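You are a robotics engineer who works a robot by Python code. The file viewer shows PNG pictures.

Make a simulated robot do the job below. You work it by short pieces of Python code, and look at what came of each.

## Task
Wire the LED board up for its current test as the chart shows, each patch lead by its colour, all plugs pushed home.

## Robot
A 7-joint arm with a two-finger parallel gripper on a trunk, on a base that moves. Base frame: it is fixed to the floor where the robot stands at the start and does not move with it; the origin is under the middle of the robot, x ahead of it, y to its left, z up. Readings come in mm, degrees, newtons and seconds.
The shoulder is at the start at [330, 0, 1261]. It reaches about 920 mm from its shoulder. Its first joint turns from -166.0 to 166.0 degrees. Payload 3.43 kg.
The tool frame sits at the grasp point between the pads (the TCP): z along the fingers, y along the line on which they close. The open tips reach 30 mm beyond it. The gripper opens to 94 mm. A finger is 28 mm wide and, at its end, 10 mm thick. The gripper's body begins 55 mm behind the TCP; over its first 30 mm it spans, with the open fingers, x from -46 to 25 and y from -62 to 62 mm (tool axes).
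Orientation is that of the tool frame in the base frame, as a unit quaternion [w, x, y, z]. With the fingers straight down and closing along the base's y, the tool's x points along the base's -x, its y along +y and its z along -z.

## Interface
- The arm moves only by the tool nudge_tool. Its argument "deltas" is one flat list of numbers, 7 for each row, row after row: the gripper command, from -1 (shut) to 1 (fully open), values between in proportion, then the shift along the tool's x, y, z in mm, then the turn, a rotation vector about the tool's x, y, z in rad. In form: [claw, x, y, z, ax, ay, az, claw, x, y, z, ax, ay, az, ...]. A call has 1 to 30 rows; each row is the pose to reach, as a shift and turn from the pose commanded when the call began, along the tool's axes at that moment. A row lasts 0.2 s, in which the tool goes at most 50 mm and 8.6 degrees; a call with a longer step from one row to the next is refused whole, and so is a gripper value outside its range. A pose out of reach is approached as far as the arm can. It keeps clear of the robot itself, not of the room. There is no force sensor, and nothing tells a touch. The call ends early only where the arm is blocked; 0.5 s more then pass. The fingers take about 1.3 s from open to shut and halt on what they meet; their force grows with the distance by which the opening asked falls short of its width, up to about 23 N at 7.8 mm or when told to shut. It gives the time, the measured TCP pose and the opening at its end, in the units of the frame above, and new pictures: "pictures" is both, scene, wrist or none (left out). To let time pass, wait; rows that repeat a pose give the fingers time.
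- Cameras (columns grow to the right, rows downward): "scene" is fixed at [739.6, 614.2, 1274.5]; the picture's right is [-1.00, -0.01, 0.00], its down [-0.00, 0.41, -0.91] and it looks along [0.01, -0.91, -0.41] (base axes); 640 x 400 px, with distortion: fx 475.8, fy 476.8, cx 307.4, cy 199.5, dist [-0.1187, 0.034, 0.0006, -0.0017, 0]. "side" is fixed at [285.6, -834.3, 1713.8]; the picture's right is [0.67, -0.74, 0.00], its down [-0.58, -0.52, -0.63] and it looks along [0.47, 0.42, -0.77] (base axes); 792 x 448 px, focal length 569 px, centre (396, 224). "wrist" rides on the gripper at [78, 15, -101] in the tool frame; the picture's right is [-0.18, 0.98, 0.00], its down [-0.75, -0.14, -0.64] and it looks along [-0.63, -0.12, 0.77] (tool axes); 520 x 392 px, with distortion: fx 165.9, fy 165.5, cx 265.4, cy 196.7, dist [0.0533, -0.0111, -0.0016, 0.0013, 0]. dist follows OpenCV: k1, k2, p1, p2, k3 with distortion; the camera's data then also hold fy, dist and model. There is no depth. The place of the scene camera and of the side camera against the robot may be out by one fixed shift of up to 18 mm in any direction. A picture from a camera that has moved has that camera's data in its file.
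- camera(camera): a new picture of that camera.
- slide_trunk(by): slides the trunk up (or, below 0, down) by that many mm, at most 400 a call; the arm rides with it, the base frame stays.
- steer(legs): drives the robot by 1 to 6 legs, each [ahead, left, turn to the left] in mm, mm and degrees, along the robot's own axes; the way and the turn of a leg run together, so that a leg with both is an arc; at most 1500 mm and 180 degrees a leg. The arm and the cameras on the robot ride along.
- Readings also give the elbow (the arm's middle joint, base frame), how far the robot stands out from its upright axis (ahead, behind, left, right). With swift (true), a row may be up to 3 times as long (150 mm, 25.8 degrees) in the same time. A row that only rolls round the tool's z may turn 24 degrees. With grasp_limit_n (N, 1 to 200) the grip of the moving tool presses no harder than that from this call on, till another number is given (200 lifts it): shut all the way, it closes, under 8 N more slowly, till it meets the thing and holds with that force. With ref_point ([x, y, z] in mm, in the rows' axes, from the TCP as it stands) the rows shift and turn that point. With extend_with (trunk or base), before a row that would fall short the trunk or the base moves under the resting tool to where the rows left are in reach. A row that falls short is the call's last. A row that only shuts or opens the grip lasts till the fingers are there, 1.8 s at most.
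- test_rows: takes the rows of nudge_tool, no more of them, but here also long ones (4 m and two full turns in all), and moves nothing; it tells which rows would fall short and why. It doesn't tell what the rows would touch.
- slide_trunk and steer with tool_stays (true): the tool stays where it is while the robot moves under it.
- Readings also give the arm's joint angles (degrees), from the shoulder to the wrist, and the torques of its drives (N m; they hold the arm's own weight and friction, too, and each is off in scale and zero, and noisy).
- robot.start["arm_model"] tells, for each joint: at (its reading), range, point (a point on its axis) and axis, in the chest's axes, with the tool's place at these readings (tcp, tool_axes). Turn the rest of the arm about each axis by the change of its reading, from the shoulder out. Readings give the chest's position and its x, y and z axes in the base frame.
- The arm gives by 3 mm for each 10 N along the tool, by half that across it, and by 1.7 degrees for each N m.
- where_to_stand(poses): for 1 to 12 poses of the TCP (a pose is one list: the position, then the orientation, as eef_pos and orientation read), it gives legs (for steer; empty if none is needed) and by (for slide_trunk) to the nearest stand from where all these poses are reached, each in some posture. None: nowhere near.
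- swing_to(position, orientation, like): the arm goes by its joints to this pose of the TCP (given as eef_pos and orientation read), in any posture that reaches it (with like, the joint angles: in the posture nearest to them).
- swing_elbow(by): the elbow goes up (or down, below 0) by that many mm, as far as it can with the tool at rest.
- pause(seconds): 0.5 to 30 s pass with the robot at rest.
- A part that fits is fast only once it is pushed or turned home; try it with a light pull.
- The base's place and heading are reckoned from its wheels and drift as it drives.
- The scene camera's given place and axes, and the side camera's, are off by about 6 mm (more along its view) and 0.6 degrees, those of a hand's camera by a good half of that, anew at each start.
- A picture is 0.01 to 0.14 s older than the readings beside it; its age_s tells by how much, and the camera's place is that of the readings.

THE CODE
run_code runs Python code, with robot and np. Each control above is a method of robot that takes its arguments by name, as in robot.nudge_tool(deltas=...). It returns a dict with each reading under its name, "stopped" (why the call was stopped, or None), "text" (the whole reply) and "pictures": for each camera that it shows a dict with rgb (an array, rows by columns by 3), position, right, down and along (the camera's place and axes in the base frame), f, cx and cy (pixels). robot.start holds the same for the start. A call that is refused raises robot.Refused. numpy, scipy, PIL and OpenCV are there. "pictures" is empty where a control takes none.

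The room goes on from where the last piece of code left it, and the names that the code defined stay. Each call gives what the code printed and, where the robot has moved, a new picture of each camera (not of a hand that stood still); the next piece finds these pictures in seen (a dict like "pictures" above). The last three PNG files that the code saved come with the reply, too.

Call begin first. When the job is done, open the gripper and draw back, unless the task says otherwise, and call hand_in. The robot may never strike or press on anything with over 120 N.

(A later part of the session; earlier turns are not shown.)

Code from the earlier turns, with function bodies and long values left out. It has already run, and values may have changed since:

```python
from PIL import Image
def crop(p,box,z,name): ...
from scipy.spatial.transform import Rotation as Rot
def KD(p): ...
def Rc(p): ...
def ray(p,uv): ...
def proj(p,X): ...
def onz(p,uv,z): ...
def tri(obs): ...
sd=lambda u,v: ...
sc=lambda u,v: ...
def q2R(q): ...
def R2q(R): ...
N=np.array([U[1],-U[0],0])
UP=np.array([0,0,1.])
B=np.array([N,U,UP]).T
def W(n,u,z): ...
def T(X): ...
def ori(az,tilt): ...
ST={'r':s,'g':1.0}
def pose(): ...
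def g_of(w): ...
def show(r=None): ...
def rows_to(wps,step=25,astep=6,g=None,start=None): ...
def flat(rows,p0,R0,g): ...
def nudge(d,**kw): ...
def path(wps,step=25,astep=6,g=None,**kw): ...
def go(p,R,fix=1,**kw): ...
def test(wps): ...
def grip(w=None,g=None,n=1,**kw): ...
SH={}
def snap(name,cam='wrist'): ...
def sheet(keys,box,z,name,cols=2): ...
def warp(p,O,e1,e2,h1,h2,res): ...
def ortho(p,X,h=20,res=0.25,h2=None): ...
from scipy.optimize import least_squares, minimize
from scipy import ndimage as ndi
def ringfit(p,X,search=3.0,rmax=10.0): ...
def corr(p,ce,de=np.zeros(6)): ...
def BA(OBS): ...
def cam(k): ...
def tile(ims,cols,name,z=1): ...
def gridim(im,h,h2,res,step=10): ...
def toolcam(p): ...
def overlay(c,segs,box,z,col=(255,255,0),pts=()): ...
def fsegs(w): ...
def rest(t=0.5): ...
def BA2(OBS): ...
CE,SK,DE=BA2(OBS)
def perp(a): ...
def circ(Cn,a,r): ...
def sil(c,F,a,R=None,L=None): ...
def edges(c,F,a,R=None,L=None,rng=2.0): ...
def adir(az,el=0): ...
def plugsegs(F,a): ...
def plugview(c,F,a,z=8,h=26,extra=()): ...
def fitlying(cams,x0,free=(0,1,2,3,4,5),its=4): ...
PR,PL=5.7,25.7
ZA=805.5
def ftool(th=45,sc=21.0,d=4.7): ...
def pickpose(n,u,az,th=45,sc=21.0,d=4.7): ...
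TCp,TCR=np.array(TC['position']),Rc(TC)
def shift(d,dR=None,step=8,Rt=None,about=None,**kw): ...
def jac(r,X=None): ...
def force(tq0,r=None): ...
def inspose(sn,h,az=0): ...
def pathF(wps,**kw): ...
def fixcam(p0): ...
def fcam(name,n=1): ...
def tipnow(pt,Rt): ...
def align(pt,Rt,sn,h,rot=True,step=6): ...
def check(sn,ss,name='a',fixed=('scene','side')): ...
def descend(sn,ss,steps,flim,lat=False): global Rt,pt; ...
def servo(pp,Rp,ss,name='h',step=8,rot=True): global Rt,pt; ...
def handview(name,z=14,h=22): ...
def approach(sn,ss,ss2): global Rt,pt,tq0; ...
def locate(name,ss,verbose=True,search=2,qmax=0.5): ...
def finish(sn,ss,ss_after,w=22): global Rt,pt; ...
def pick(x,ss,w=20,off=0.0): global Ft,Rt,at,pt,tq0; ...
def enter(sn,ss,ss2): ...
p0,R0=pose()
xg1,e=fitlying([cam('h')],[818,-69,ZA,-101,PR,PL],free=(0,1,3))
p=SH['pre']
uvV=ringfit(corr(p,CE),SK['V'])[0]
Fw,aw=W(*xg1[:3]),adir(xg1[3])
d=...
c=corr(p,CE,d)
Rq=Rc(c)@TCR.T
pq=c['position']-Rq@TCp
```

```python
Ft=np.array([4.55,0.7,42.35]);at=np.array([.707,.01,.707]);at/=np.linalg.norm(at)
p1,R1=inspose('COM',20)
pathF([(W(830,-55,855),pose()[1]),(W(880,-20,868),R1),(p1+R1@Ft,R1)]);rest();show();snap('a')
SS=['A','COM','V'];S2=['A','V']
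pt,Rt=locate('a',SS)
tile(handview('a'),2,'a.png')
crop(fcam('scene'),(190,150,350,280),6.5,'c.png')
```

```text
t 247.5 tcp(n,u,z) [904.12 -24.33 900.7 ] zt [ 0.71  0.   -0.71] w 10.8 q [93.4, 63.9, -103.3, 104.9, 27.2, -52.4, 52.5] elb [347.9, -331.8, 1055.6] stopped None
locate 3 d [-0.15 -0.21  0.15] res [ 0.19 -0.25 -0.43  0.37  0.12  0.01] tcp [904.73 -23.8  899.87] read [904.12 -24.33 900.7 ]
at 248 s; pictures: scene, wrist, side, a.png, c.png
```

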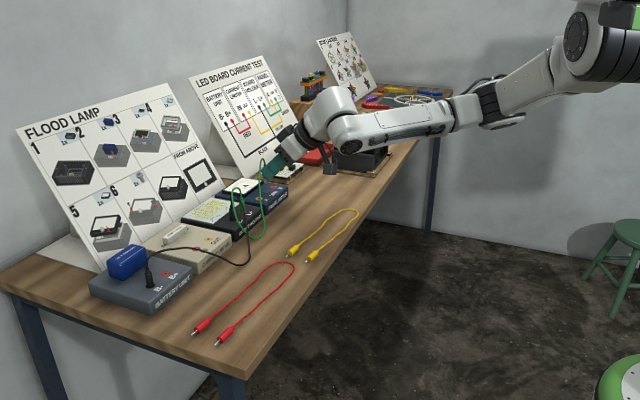

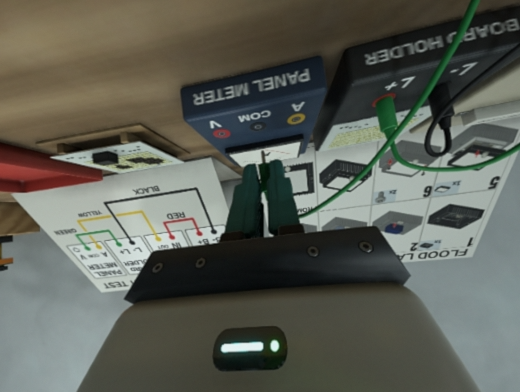

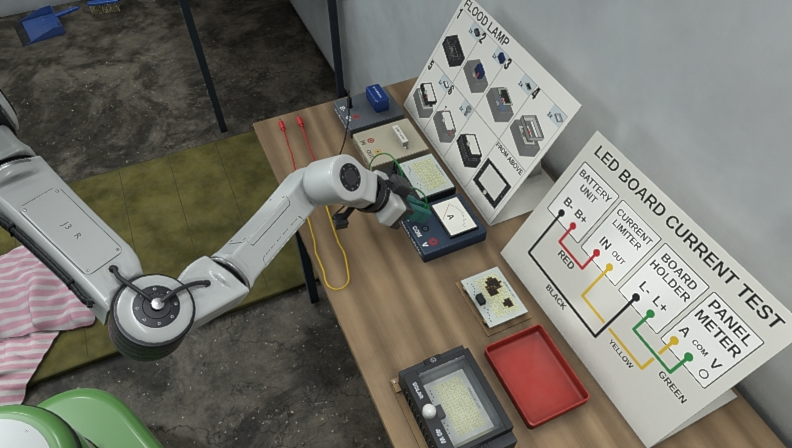

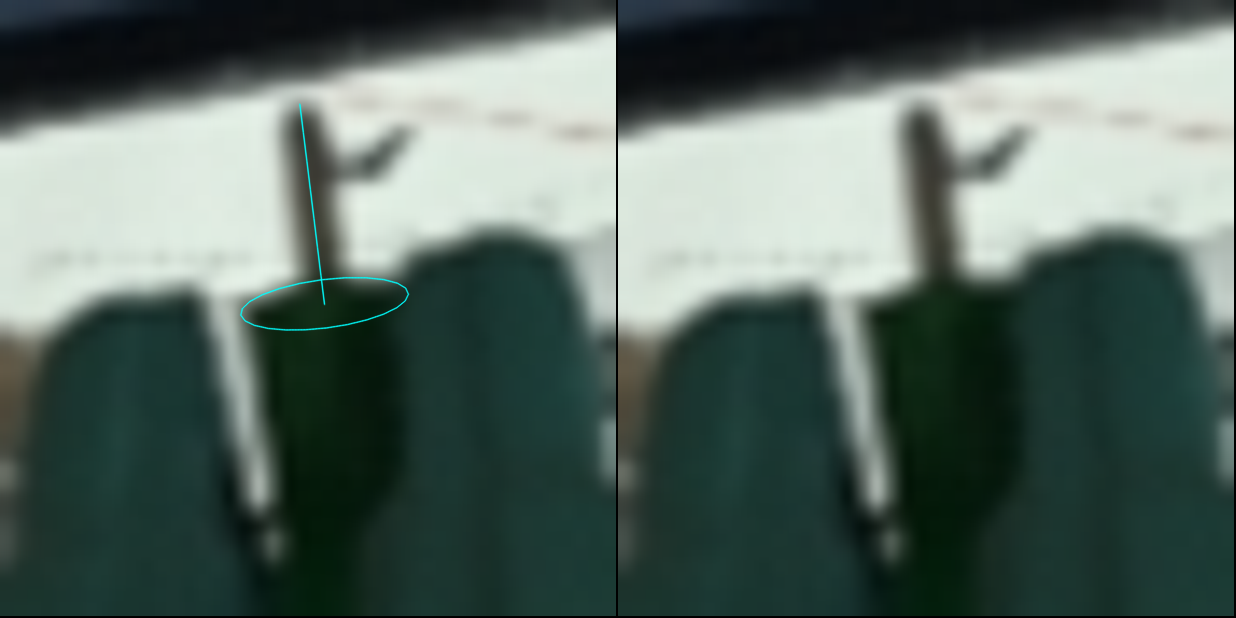

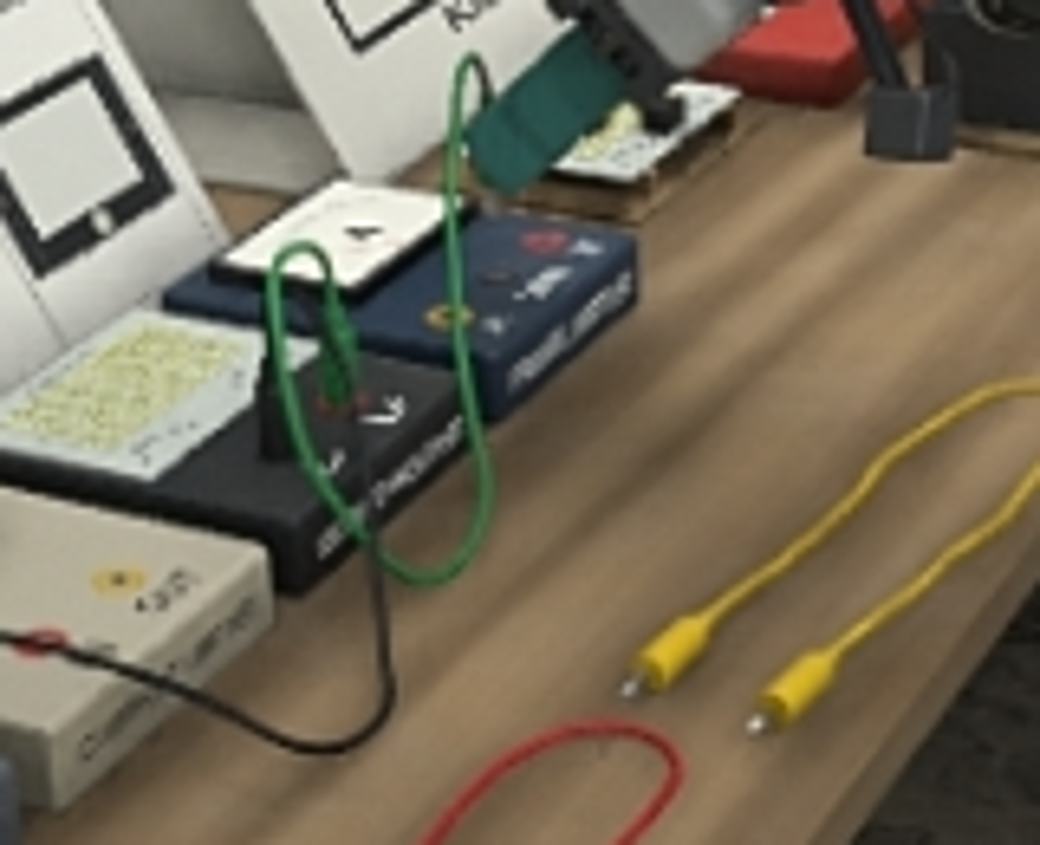

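```python
r=robot.swing_elbow(by=70);ST['r']=r;rest();snap('a');pt,Rt=locate('a',SS)
ok=enter('COM',SS,S2);print(ok)
if ok: descend('COM',S2,[3,3,3,2,2,2,2,2,1.5],16)
pt,Rt=check('COM',S2)
```

```text
locate 3 d [-0.27 -0.3   0.13] res [ 0.2  -0.24 -0.44  0.23  0.06  0.14] tcp [904.94 -23.59 899.75] read [903.77 -24.26 900.2 ]
[-0.3  -0.22  6.51]
[0.15 0.33 1.48]
dz 1.5 tip [-0.13  0.31  0.26] F [-0.84  0.11  0.75] w 10.8
dz 1.5 tip [-0.58  0.01 -0.95] F [-0.45  0.33  1.46] w 10.8
dz 1.5 tip [ 0.53 -0.67 -1.93] F [ 1.06 -0.27  2.84] w 10.8
dz 1.5 tip [ 1.33 -0.3  -4.05] F [0.72 0.8  2.64] w 10.8
dz 1.5 tip [ 1.12 -0.33 -4.62] F [1.24 0.58 4.19] w 10.8
True
dz 3 tip [ 0.88 -0.47 -7.92] F [4.93 0.87 2.44] w 10.7
dz 3 tip [ 1.07 -0.42 -9.27] F [3.43 0.94 6.73] w 10.7
dz 3 tip [  1.93  -0.25 -10.62] F [ 0.78  0.68 10.27] w 10.7
dz 2 tip [  0.41  -0.88 -12.22] F [3.91 0.41 7.84] w 10.7
dz 2 tip [  1.01  -0.38 -14.53] F [2.98 0.6  8.91] w 10.7
dz 2 tip [  0.13  -0.59 -14.18] F [ 4.09 -0.8  12.19] w 10.7
dz 2 tip [  1.52  -0.36 -14.69] F [ 1.96  0.12 16.84] w 10.7
locate 2 d [ 0.81  0.29 -0.53] res [-0.53  0.03  1.24 -0.31] tcp [904.3  -24.34 861.93] read [901.55 -24.68 862.3 ]
tip-socket [  1.54  -0.34 -14.69] axis [ 0.02  0.   -1.  ] w 10.7
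at 264 s; pictures: scene, wrist, side, a.png
```

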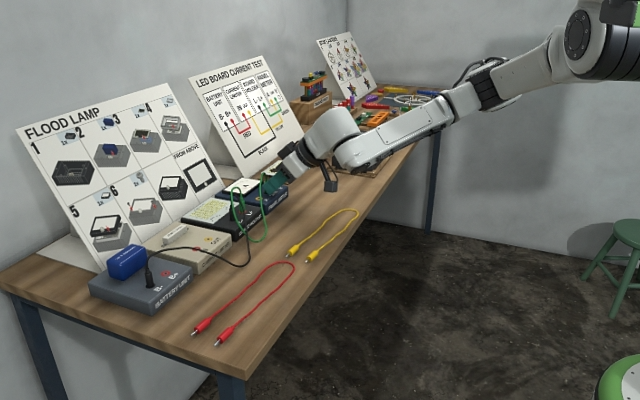

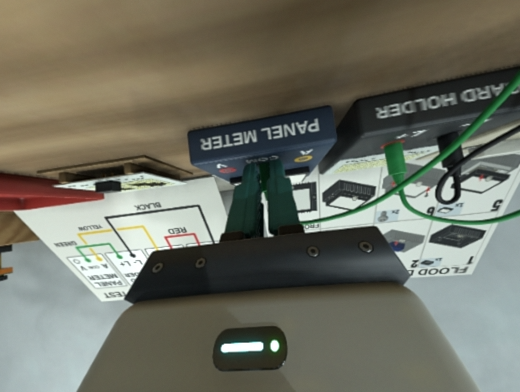

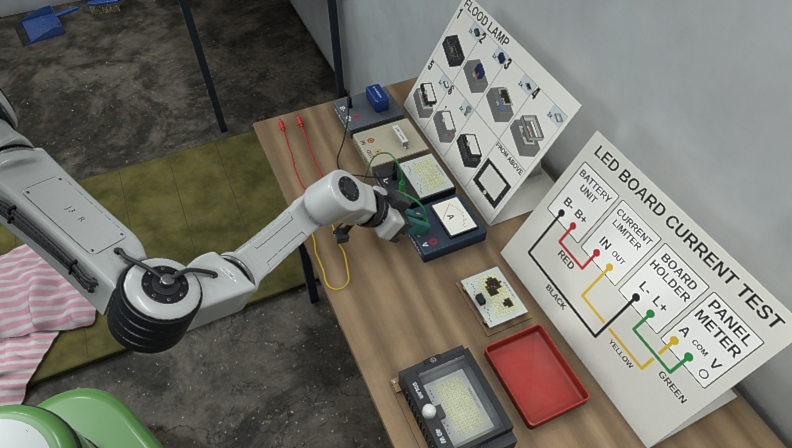

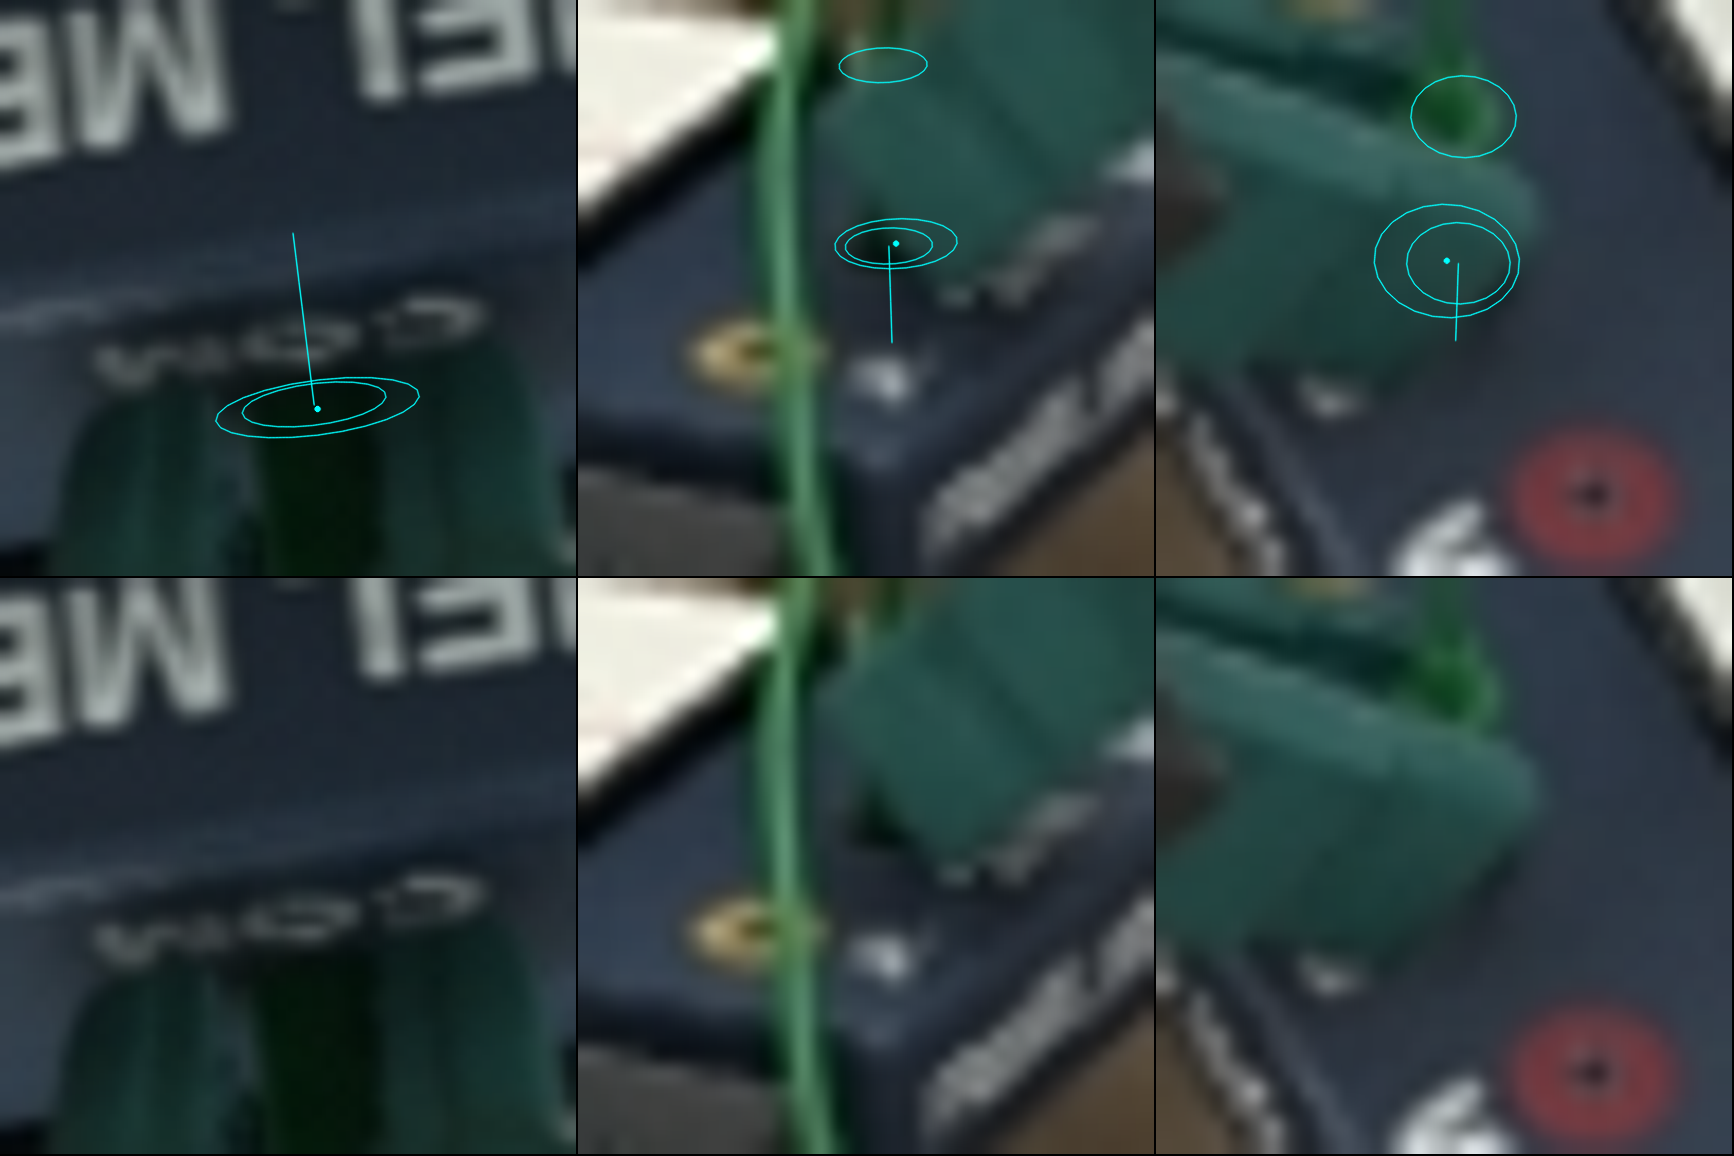

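```python
finish('COM',S2,S2,w=19)
SH['vA']=SH['a'];DE['vA']=DE['a']
p0,R0=pose()
path([(W(820,-24,950),R0),(W(800,60,970),ori(-45,0)),(W(775,90,930),ori(-95,-45))]);show()
go(W(772,95,885),ori(-95,-45),fix=0,step=15);rest();show();snap('h')
crop(fcam('scene'),(130,150,370,300),5,'b.png')
crop(SH['vA'],(130,40,520,260),3,'c.png')
```

```text
dz -4 tip [  1.66  -0.33 -14.78] F [ 3.64 -0.93  9.08] w 10.7
dz -4 tip [  0.86  -0.47 -14.67] F [ 4.84 -0.3   1.55] w 10.5
dz -1.822948028896737 tip [  0.64  -0.41 -14.65] F [ 5.55 -0.37 -2.25] w 10.5
locate 2 d [-0.1  -0.91  0.14] res [ 0.03  0.06 -0.38 -0.01] tcp [875.59 -23.74 891.03] read [875.67 -23.78 890.7 ]
t 276.2 tcp(n,u,z) [774.91  88.43 929.5 ] zt [ 0.07  0.71 -0.7 ] w 18.8 q [95.8, 67.5, -90.7, 110.5, 103.2, -67.4, 126.9] elb [332.3, -343.8, 1085.2] stopped None
t 277.9 tcp(n,u,z) [770.94  96.85 885.8 ] zt [ 0.06  0.7  -0.71] w 18.8 q [95.6, 64.0, -94.3, 108.4, 99.6, -66.0, 124.8] elb [335.4, -337.0, 1058.7] stopped None
at 278 s; pictures: scene, wrist, side, a.png, b.png, c.png
```

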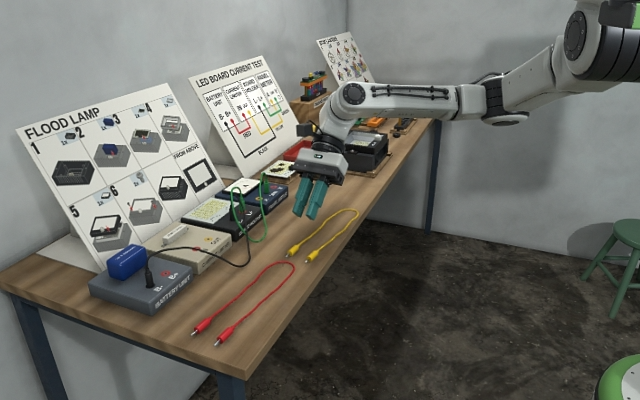

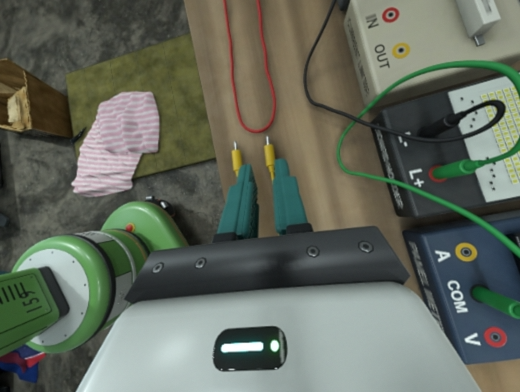

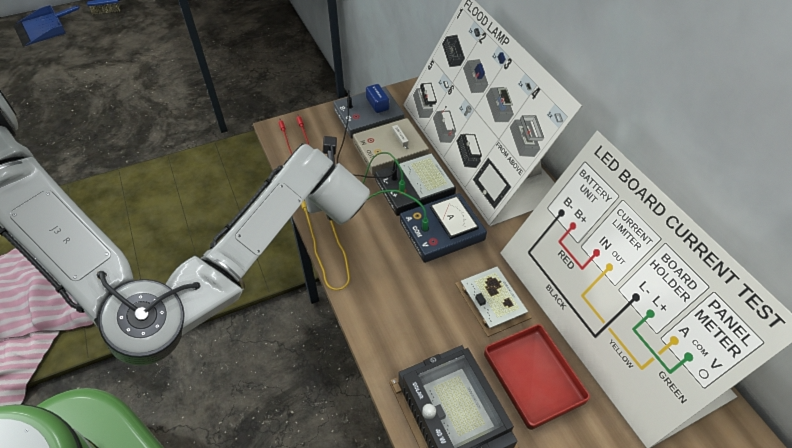

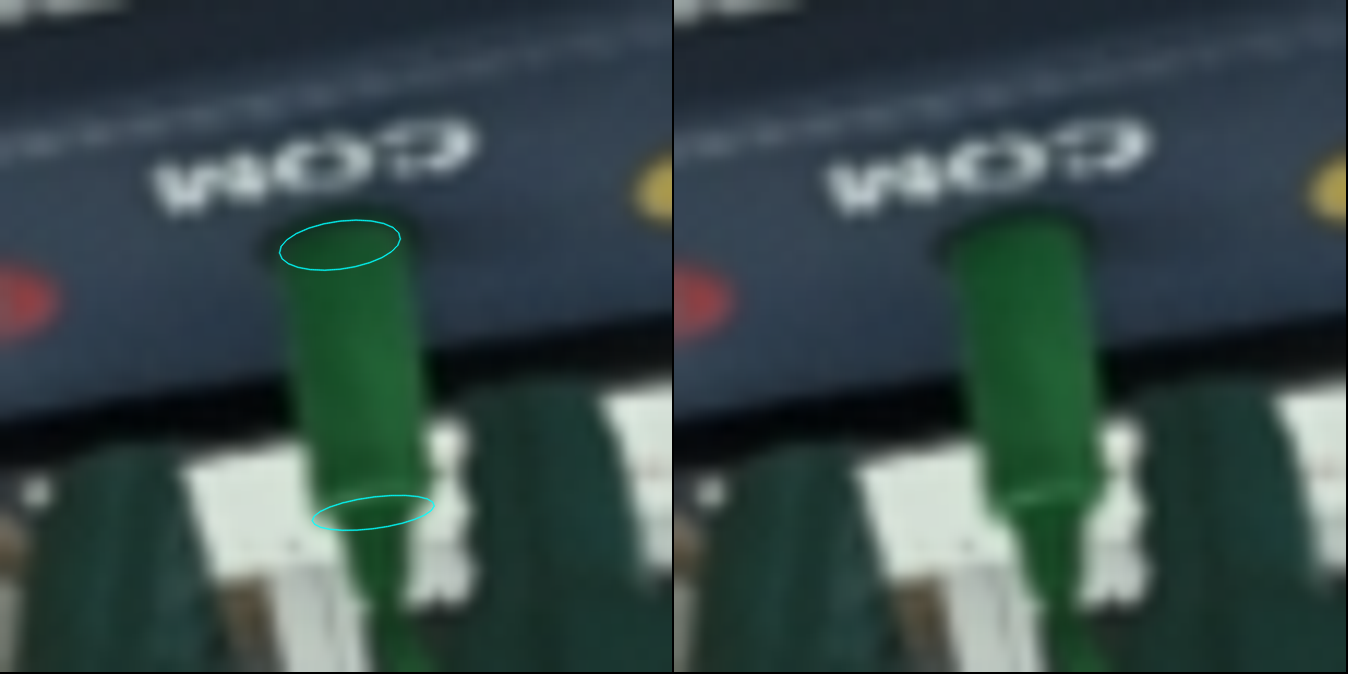

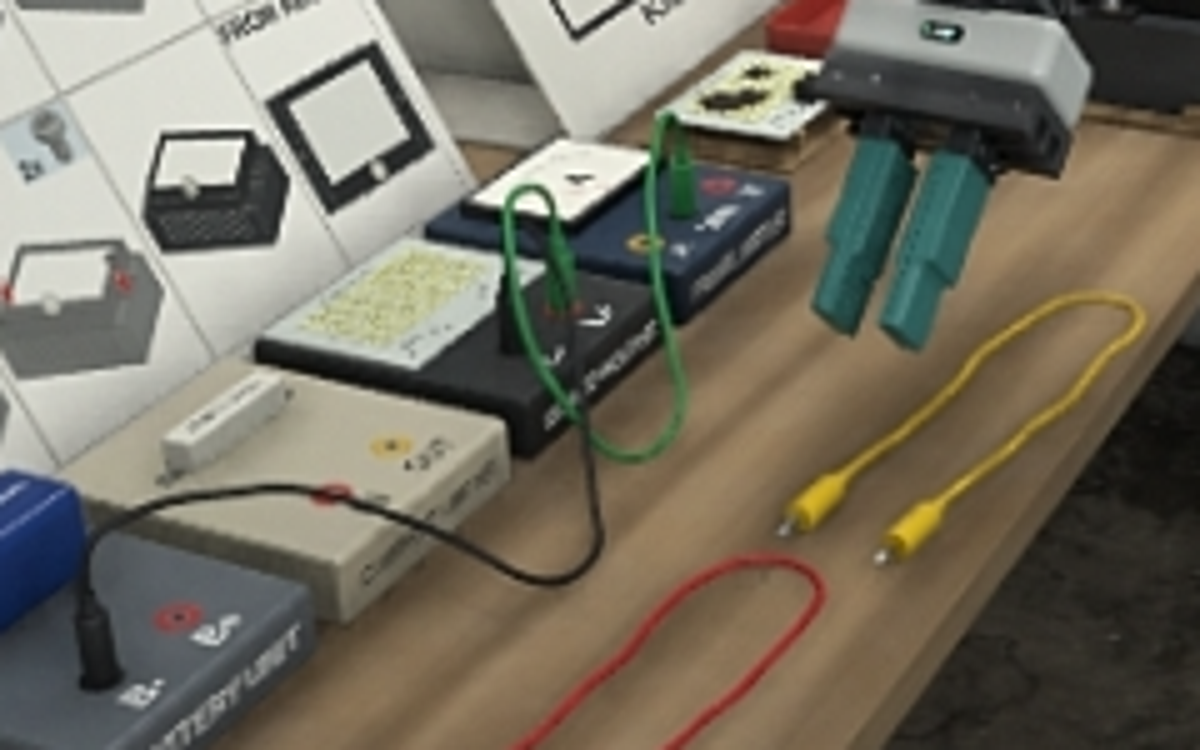

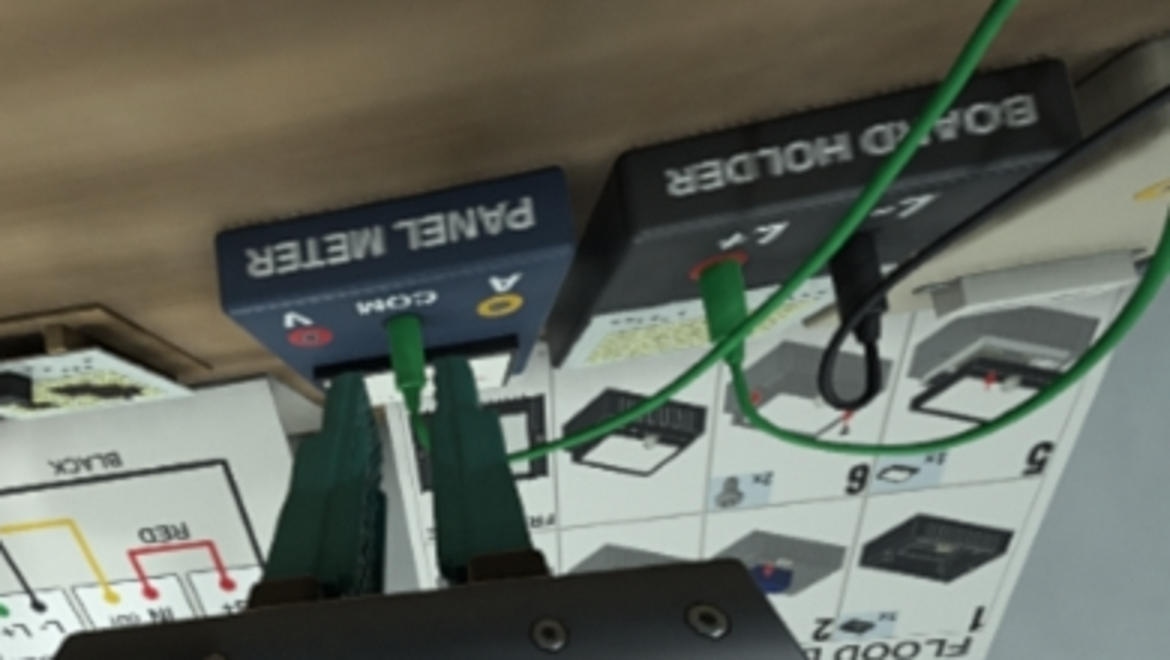

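```python
pt,Rt=locate('h',['IN','OUT','A','V'])
def greenness(c):
    im=c['rgb'].astype(float);return np.clip((im[...,1]-np.maximum(im[...,0],im[...,2])-8)/25,0,1)
def carve(cams,fn,us,ns,zs):
    ms=[fn(c) for c in cams];out=[]
    A,Z=np.meshgrid(ns,zs)
    for u in us:
        X=np.c_[A.ravel(),np.full(A.size,u),Z.ravel()]@B.T;sc_=np.zeros(len(X))
        for c,m in zip(cams,ms):
            uv=proj(c,X);sc_+=ndi.map_coordinates(ndi.gaussian_filter(m,.7),[uv[:,1],uv[:,0]],order=1)
        j=sc_.argmax();print(u,T(X[j]),round(sc_[j],2))
carve([cam('h'),cam('vA'),fcam('scene'),fcam('side')],greenness,[0,12,25,40,60,160,175,190],np.arange(840,970,1.),np.arange(810,915,1.))
xy2,e=fitlying([cam('h')],[781,167.3,ZA,85,PR,PL],free=(0,1,3));print(xy2,e)
xy1,e=fitlying([cam('h')],[737.4,172,ZA,84,PR,PL],free=(0,1,3));print(xy1,e)
tile([plugview(cam('h'),W(*xy2[:3]),adir(xy2[3]),12,28),plugview(cam('h'),W(*xy1[:3]),adir(xy1[3]),12,28)],2,'a.png')
```

```text
locate 4 d [-0.34 -0.32  0.94] res [ 0.65 -0.64 -0.59  0.64 -0.48  0.05  0.44 -0.02] tcp [769.91  96.86 885.75] read [770.94  96.85 885.8 ]
0 [925.  -0. 886.] 1.79
12 [920.  12. 887.] 2.54
25 [915.  25. 885.] 2.67
40 [910.  40. 881.] 3.76
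60 [900.  60. 872.] 3.42
160 [906. 160. 880.] 2.78
175 [943. 175. 853.] 1.47
190 [955. 190. 829.] 1.49
[780.01 167.57 805.5   83.92   5.7   25.7 ] 0.1098849541481522
[736.86 172.01 805.5   84.14   5.7   25.7 ] 0.19727214801015658
at 278 s; pictures: a.png
```

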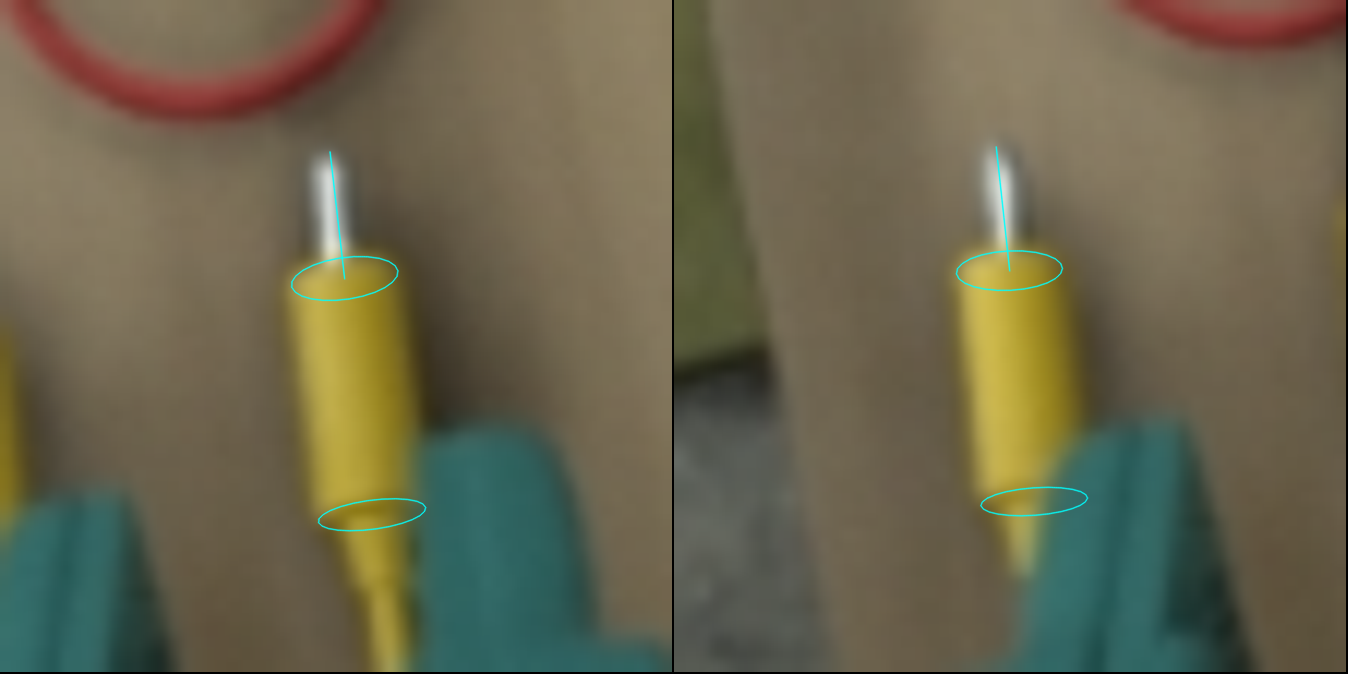

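```python
r=robot.swing_elbow(by=60);ST['r']=r;rest();show();snap('h');pt,Rt=locate('h',['IN','OUT','A','V'])
pp,Rp=pickpose(xy1[0],xy1[1],xy1[3])
servo(pp+45*UP-35*adir(xy1[3]),Rp,['IN','OUT','A'],step=15)
pt,Rt=locate('h',['IN','OUT','A'])
xy1,e=fitlying([cam('h')],xy1,free=(0,1,3));print(xy1,e)
tile([plugview(cam('h'),W(*xy1[:3]),adir(xy1[3]),12,28)],1,'c.png')
assert e<0.2 and abs(xy1[0]-737)<2
pick(xy1,['IN','OUT'])
```

```text
t 279.4 tcp(n,u,z) [770.85  96.81 885.3 ] zt [ 0.06  0.7  -0.71] w 18.8 q [93.3, 75.3, -102.7, 108.1, 109.4, -54.1, 121.4] elb [347.9, -357.6, 1123.3] stopped None
locate 4 d [-0.42 -0.28  0.95] res [ 0.4  -0.54 -0.29  0.54 -0.5  -0.08  0.39  0.08] tcp [769.77  96.85 885.25] read [770.85  96.81 885.3 ]
err [ 0.07 -1.14 -1.28] rot [0.09 0.13 0.04] w 18.8
locate 1 d [0.23 0.56 1.08] res [-0.   -0.07] tcp [729.92 106.19 878.19] read [730.38 106.75 878.9 ]
[736.7  172.09 805.5   85.47   5.7   25.7 ] 0.15077016003191074
err [-0.47  1.67  1.04] rot [-0.06  0.12 -0.06] w 18.8
locate 0 d [0. 0. 0.] res [] tcp [735.08 139.41 839.84] read [734.53 139.71 839.6 ]
err [-1.45  0.2   0.67] rot [-0.01  0.12 -0.  ] w 18.8
locate 0 d [0. 0. 0.] res [] tcp [732.1  139.31 834.87] read [732.23 139.48 834.8 ]
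err [ 1.52  0.31 -0.35] rot [-0.01  0.03 -0.02] w 18.8
F [-0.17 -0.04 -0.27]
locate 0 d [0. 0. 0.] res [] tcp [733.25 139.08 829.97] read [735.17 139.99 832.3 ]
err [0.37 0.54 1.54] rot [-0.02  0.01 -0.02] w 18.8
F [-0.11  0.24 -0.31]
locate 0 d [0. 0. 0.] res [] tcp [733.36 139.04 829.68] read [734.17 139.77 832.2 ]
in hand [ 6.37  0.73 40.58] [0.71 0.   0.71] w 10.5 [733.36 139.04 829.68]
w 10.5
at 290 s; pictures: scene, wrist, side, c.png, a.png
```

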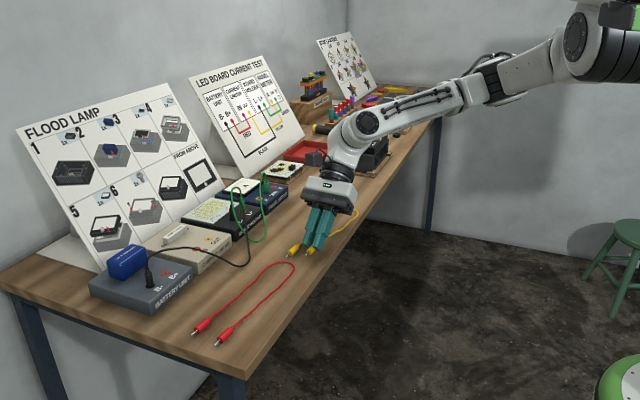

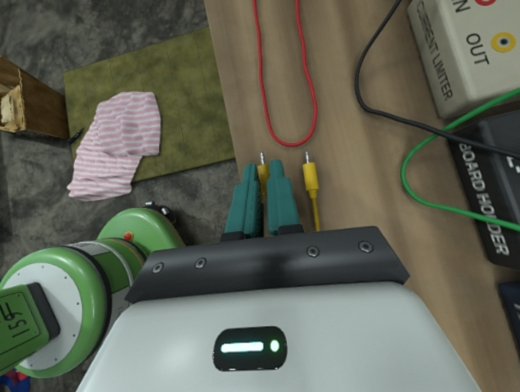

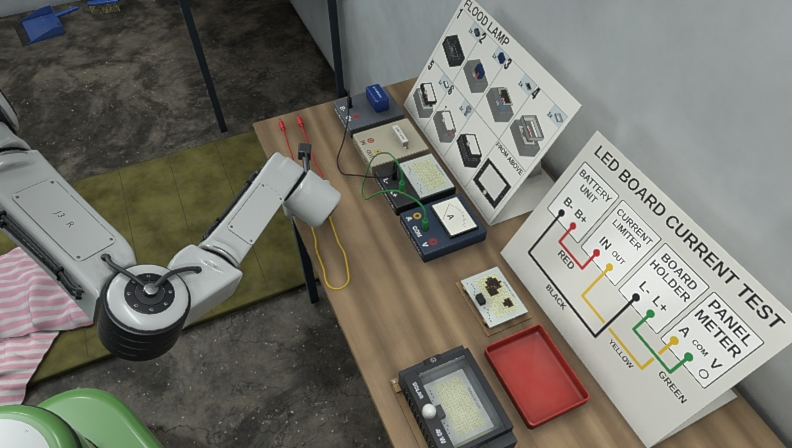

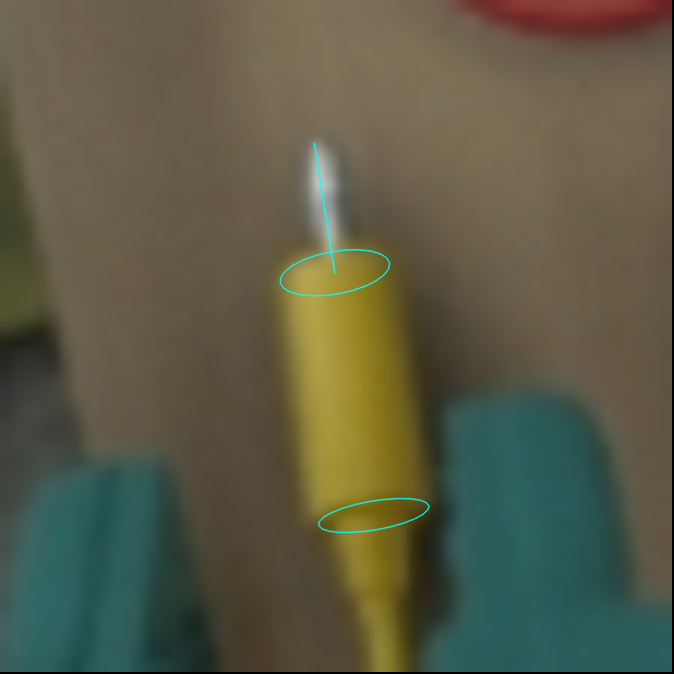

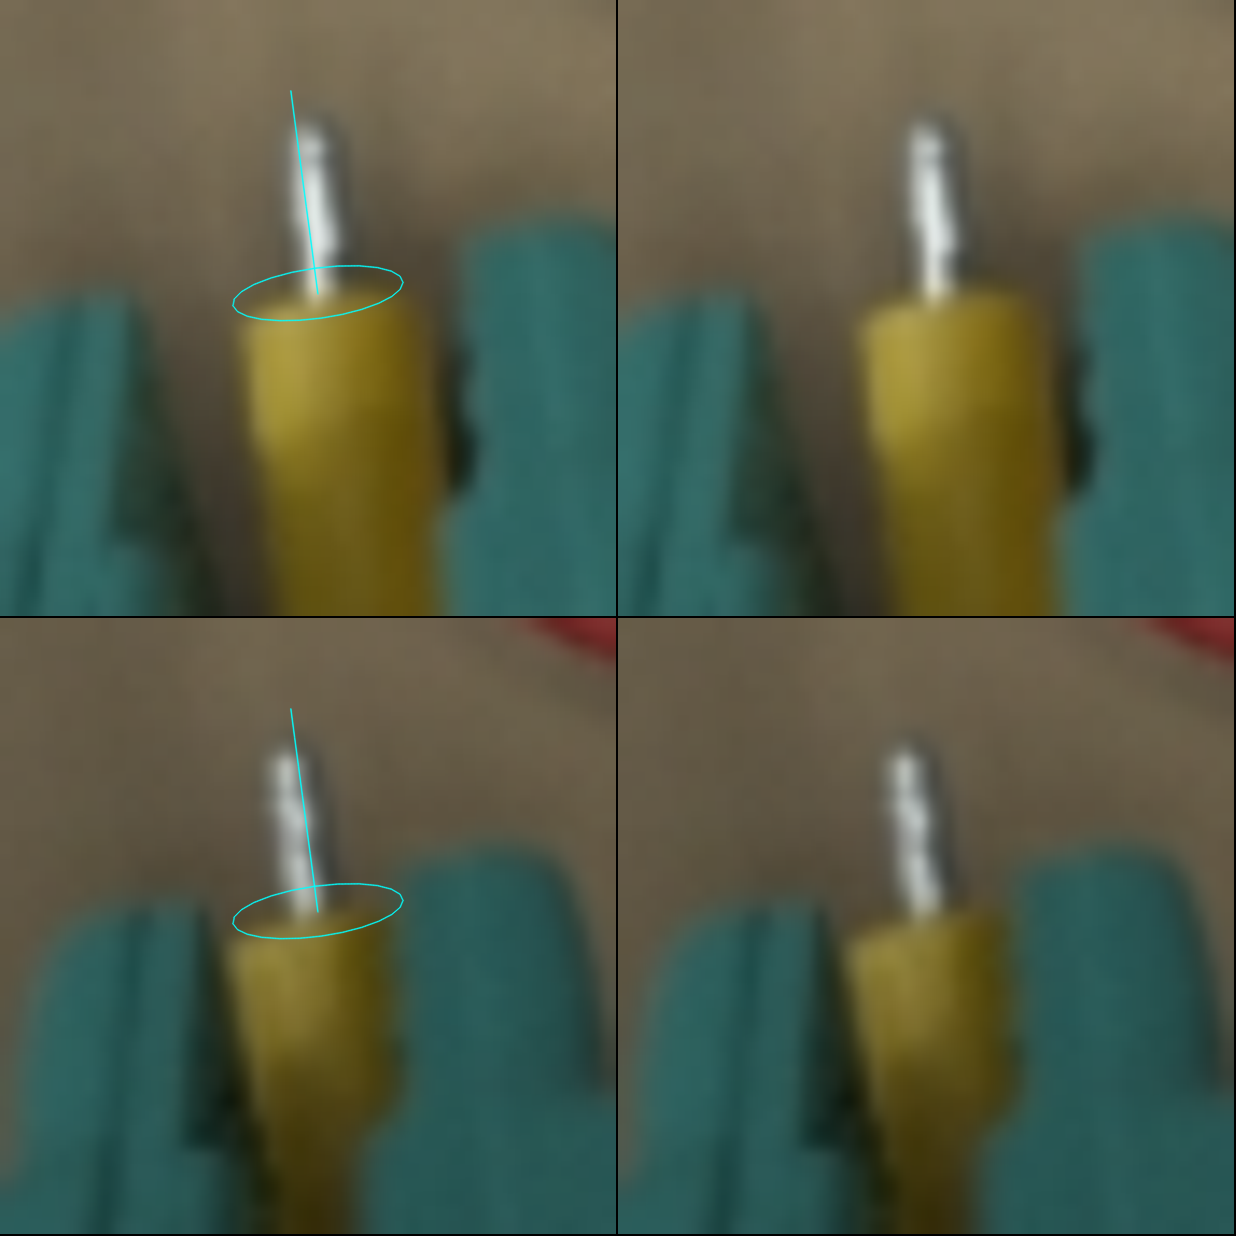

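```python
def locate(name,ss,verbose=True,search=2,qmax=0.5):
    p=SH[name];c=corr(p,CE);ob=[]
    # second, independent reading of the same pose
    ptr,Rtr=p['tcp'];d0=np.r_[0.5*(ptr+Rtr@TCp-c['position']),0.5*Rot.from_matrix(Rtr@TCR@Rc(c).T).as_rotvec()]
    c=corr(p,CE,d0)
    for sn in ss:
        u0=proj(c,SK[sn])[0]
        if not(6<u0[0]<514 and 6<u0[1]<386): continue
        uv,q,Y=ringfit(c,SK[sn],search=search)
        if q<qmax and np.linalg.norm(uv-u0)<3.5: ob.append((sn,uv,0.05+q*0.6))
        elif verbose: print('skip',sn,round(q,2))
    def f(d):
        cc=corr(p,CE,d)
        return np.concatenate([(proj(cc,SK[a])[0]-uv)/sg for a,uv,sg in ob]+[(d-d0)[:3]/0.5,(d-d0)[3:]/np.radians(.05)])
    o=least_squares(f,d0,x_scale=[1,1,1,.002,.002,.002],loss='soft_l1');DE[name]=o.x
    c=cam(name);Rt=Rc(c)@TCR.T;pt=c['position']-Rt@TCp
    if verbose or not ob: print('locate',len(ob),'d',T(o.x[:3]),'res',(o.fun[:2*len(ob)]),'tcp',T(pt),'read',T(p['tcp'][0]))
    return pt,Rt
Ft,at=ftool(45,20.2,5.0);Ft[1]=0.2
p1,R1=inspose('A',7)
pathF([(W(760,150,860),pose()[1]),(W(830,40,875),R1),(W(875,12.5,862),R1)]);rest();show();snap('a')
SS=['A','V'];S2=['V']
pt,Rt=locate('a',SS)
tile(handview('g2')+handview('a'),2,'a.png')
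c=fcam('scene');tile([plugview(c,pt+Rt@Ft,Rt@at,20,18),overlay(c,[],(220,150,380,290),5)],2,'b.png')
```

```text
t 299.1 tcp(n,u,z) [848.62  12.02 893.6 ] zt [ 0.7  -0.   -0.71] w 10.5 q [90.2, 86.4, -127.4, 115.0, 12.8, -44.8, 92.3] elb [358.9, -370.4, 1179.8] stopped None
locate 2 d [-0.51  0.09 -0.84] res [-1.94  0.31  0.59 -0.24] tcp [849.34  11.39 894.41] read [848.62  12.02 893.6 ]
at 301 s; pictures: scene, wrist, side, a.png, b.png
```

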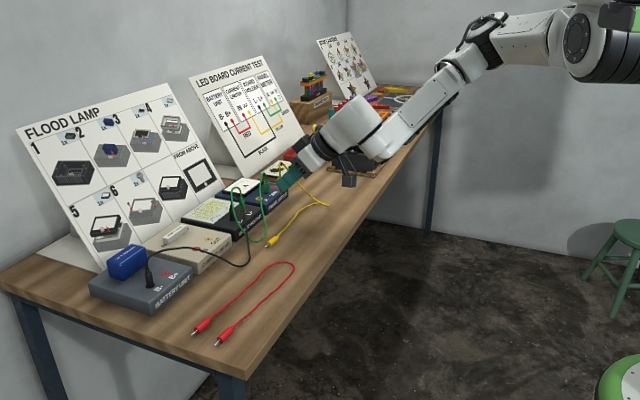

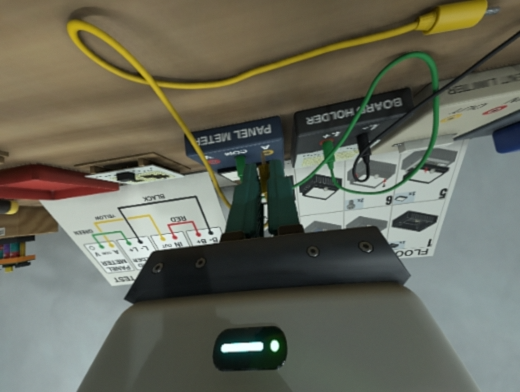

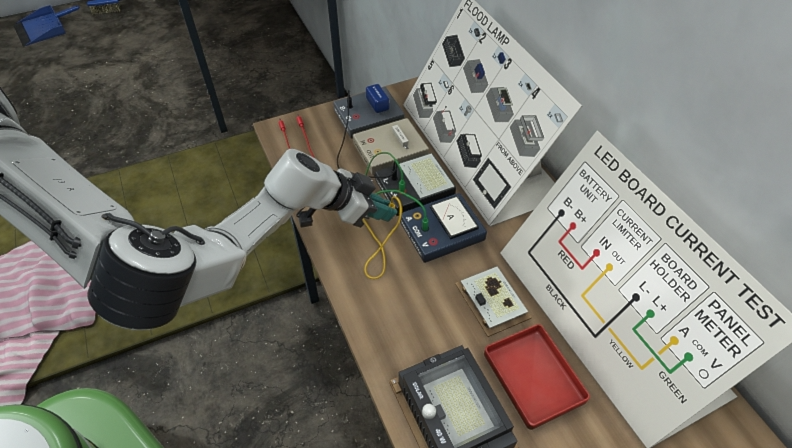

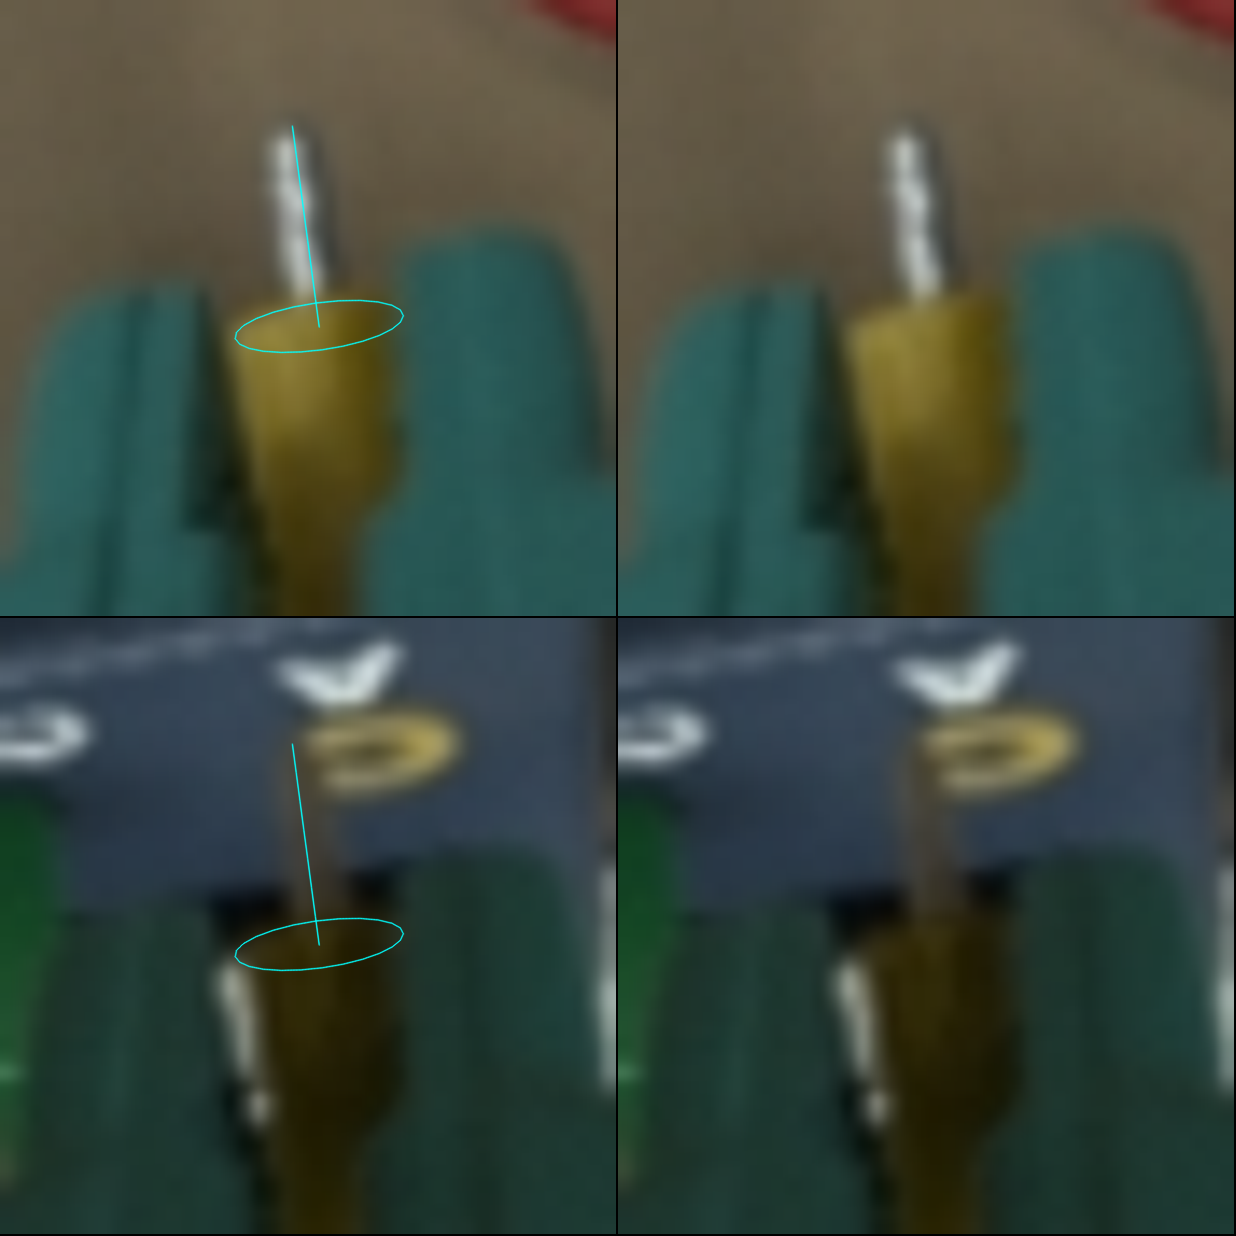

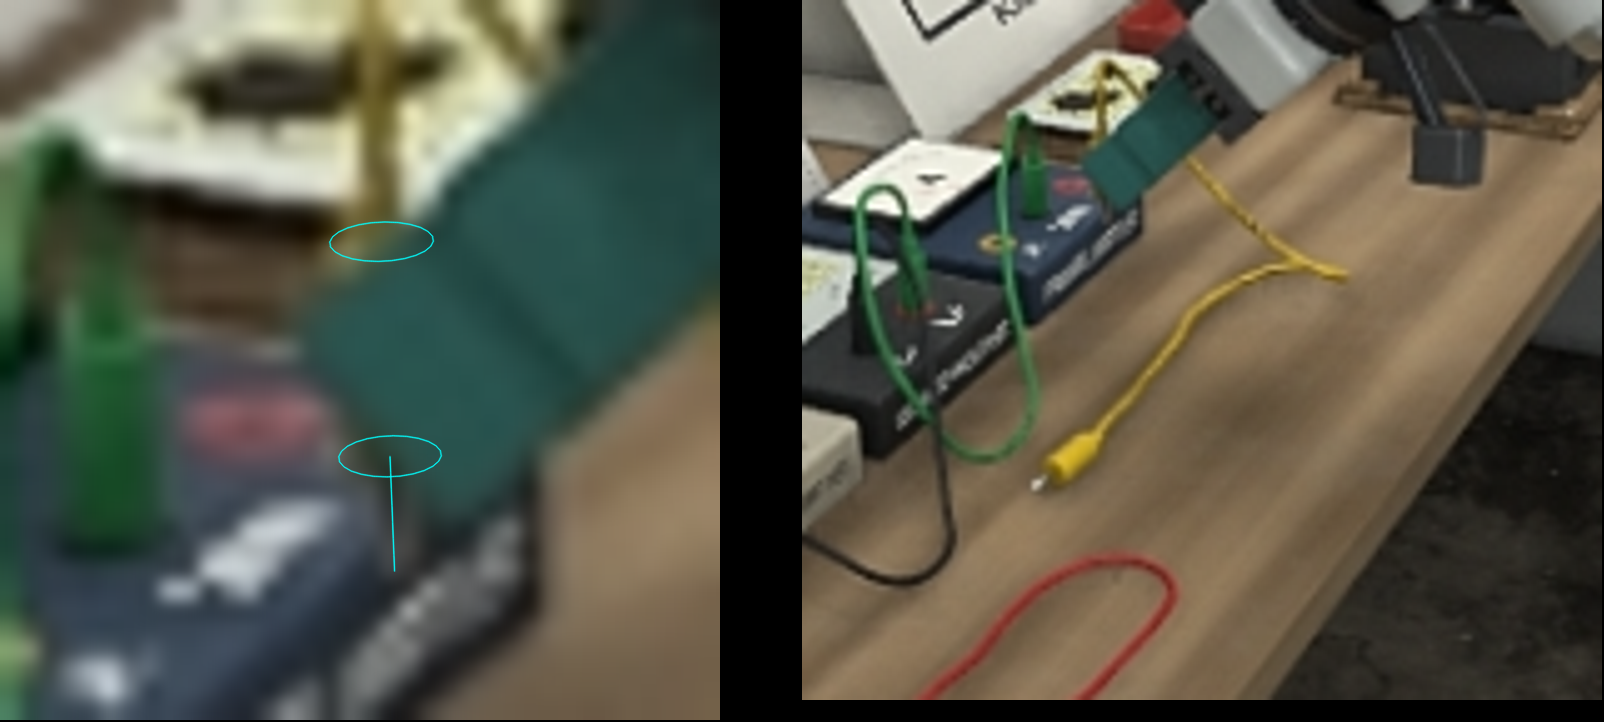

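```python
Ft[1]=0.6
shift(SK['A']-45*N+6*UP-tipnow(pt,Rt),Rt=Rt);rest();snap('a');pt,Rt=locate('a',['V'])
print(T(tipnow(pt,Rt)-SK['A']))
tq0=np.array(ST['r']['joint torques'])
shift(SK['A']+6*UP-tipnow(pt,Rt),Rt=Rt,step=5)
pt,Rt=check('A',SS);print(force(tq0))
crop(fcam('scene'),(200,150,360,290),6,'b.png')
```

```text
skip V 0.52
locate 0 d [ 0.3   0.05 -0.13] res [] tcp [859.41  12.56 880.99] read [859.72  12.57 880.9 ]
[-45.16   0.58   5.42]
skip V 0.56
locate 1 d [ 0.33  0.45 -0.33] res [ 0.02 -0.17] tcp [904.14  11.36 881.47] read [904.72  11.56 882.  ]
tip-socket [-0.44 -0.64  5.9 ] axis [-0. -0. -1.] w 10.5
[-2.24  0.34  0.81]
at 310 s; pictures: scene, wrist, side, a.png, b.png
```

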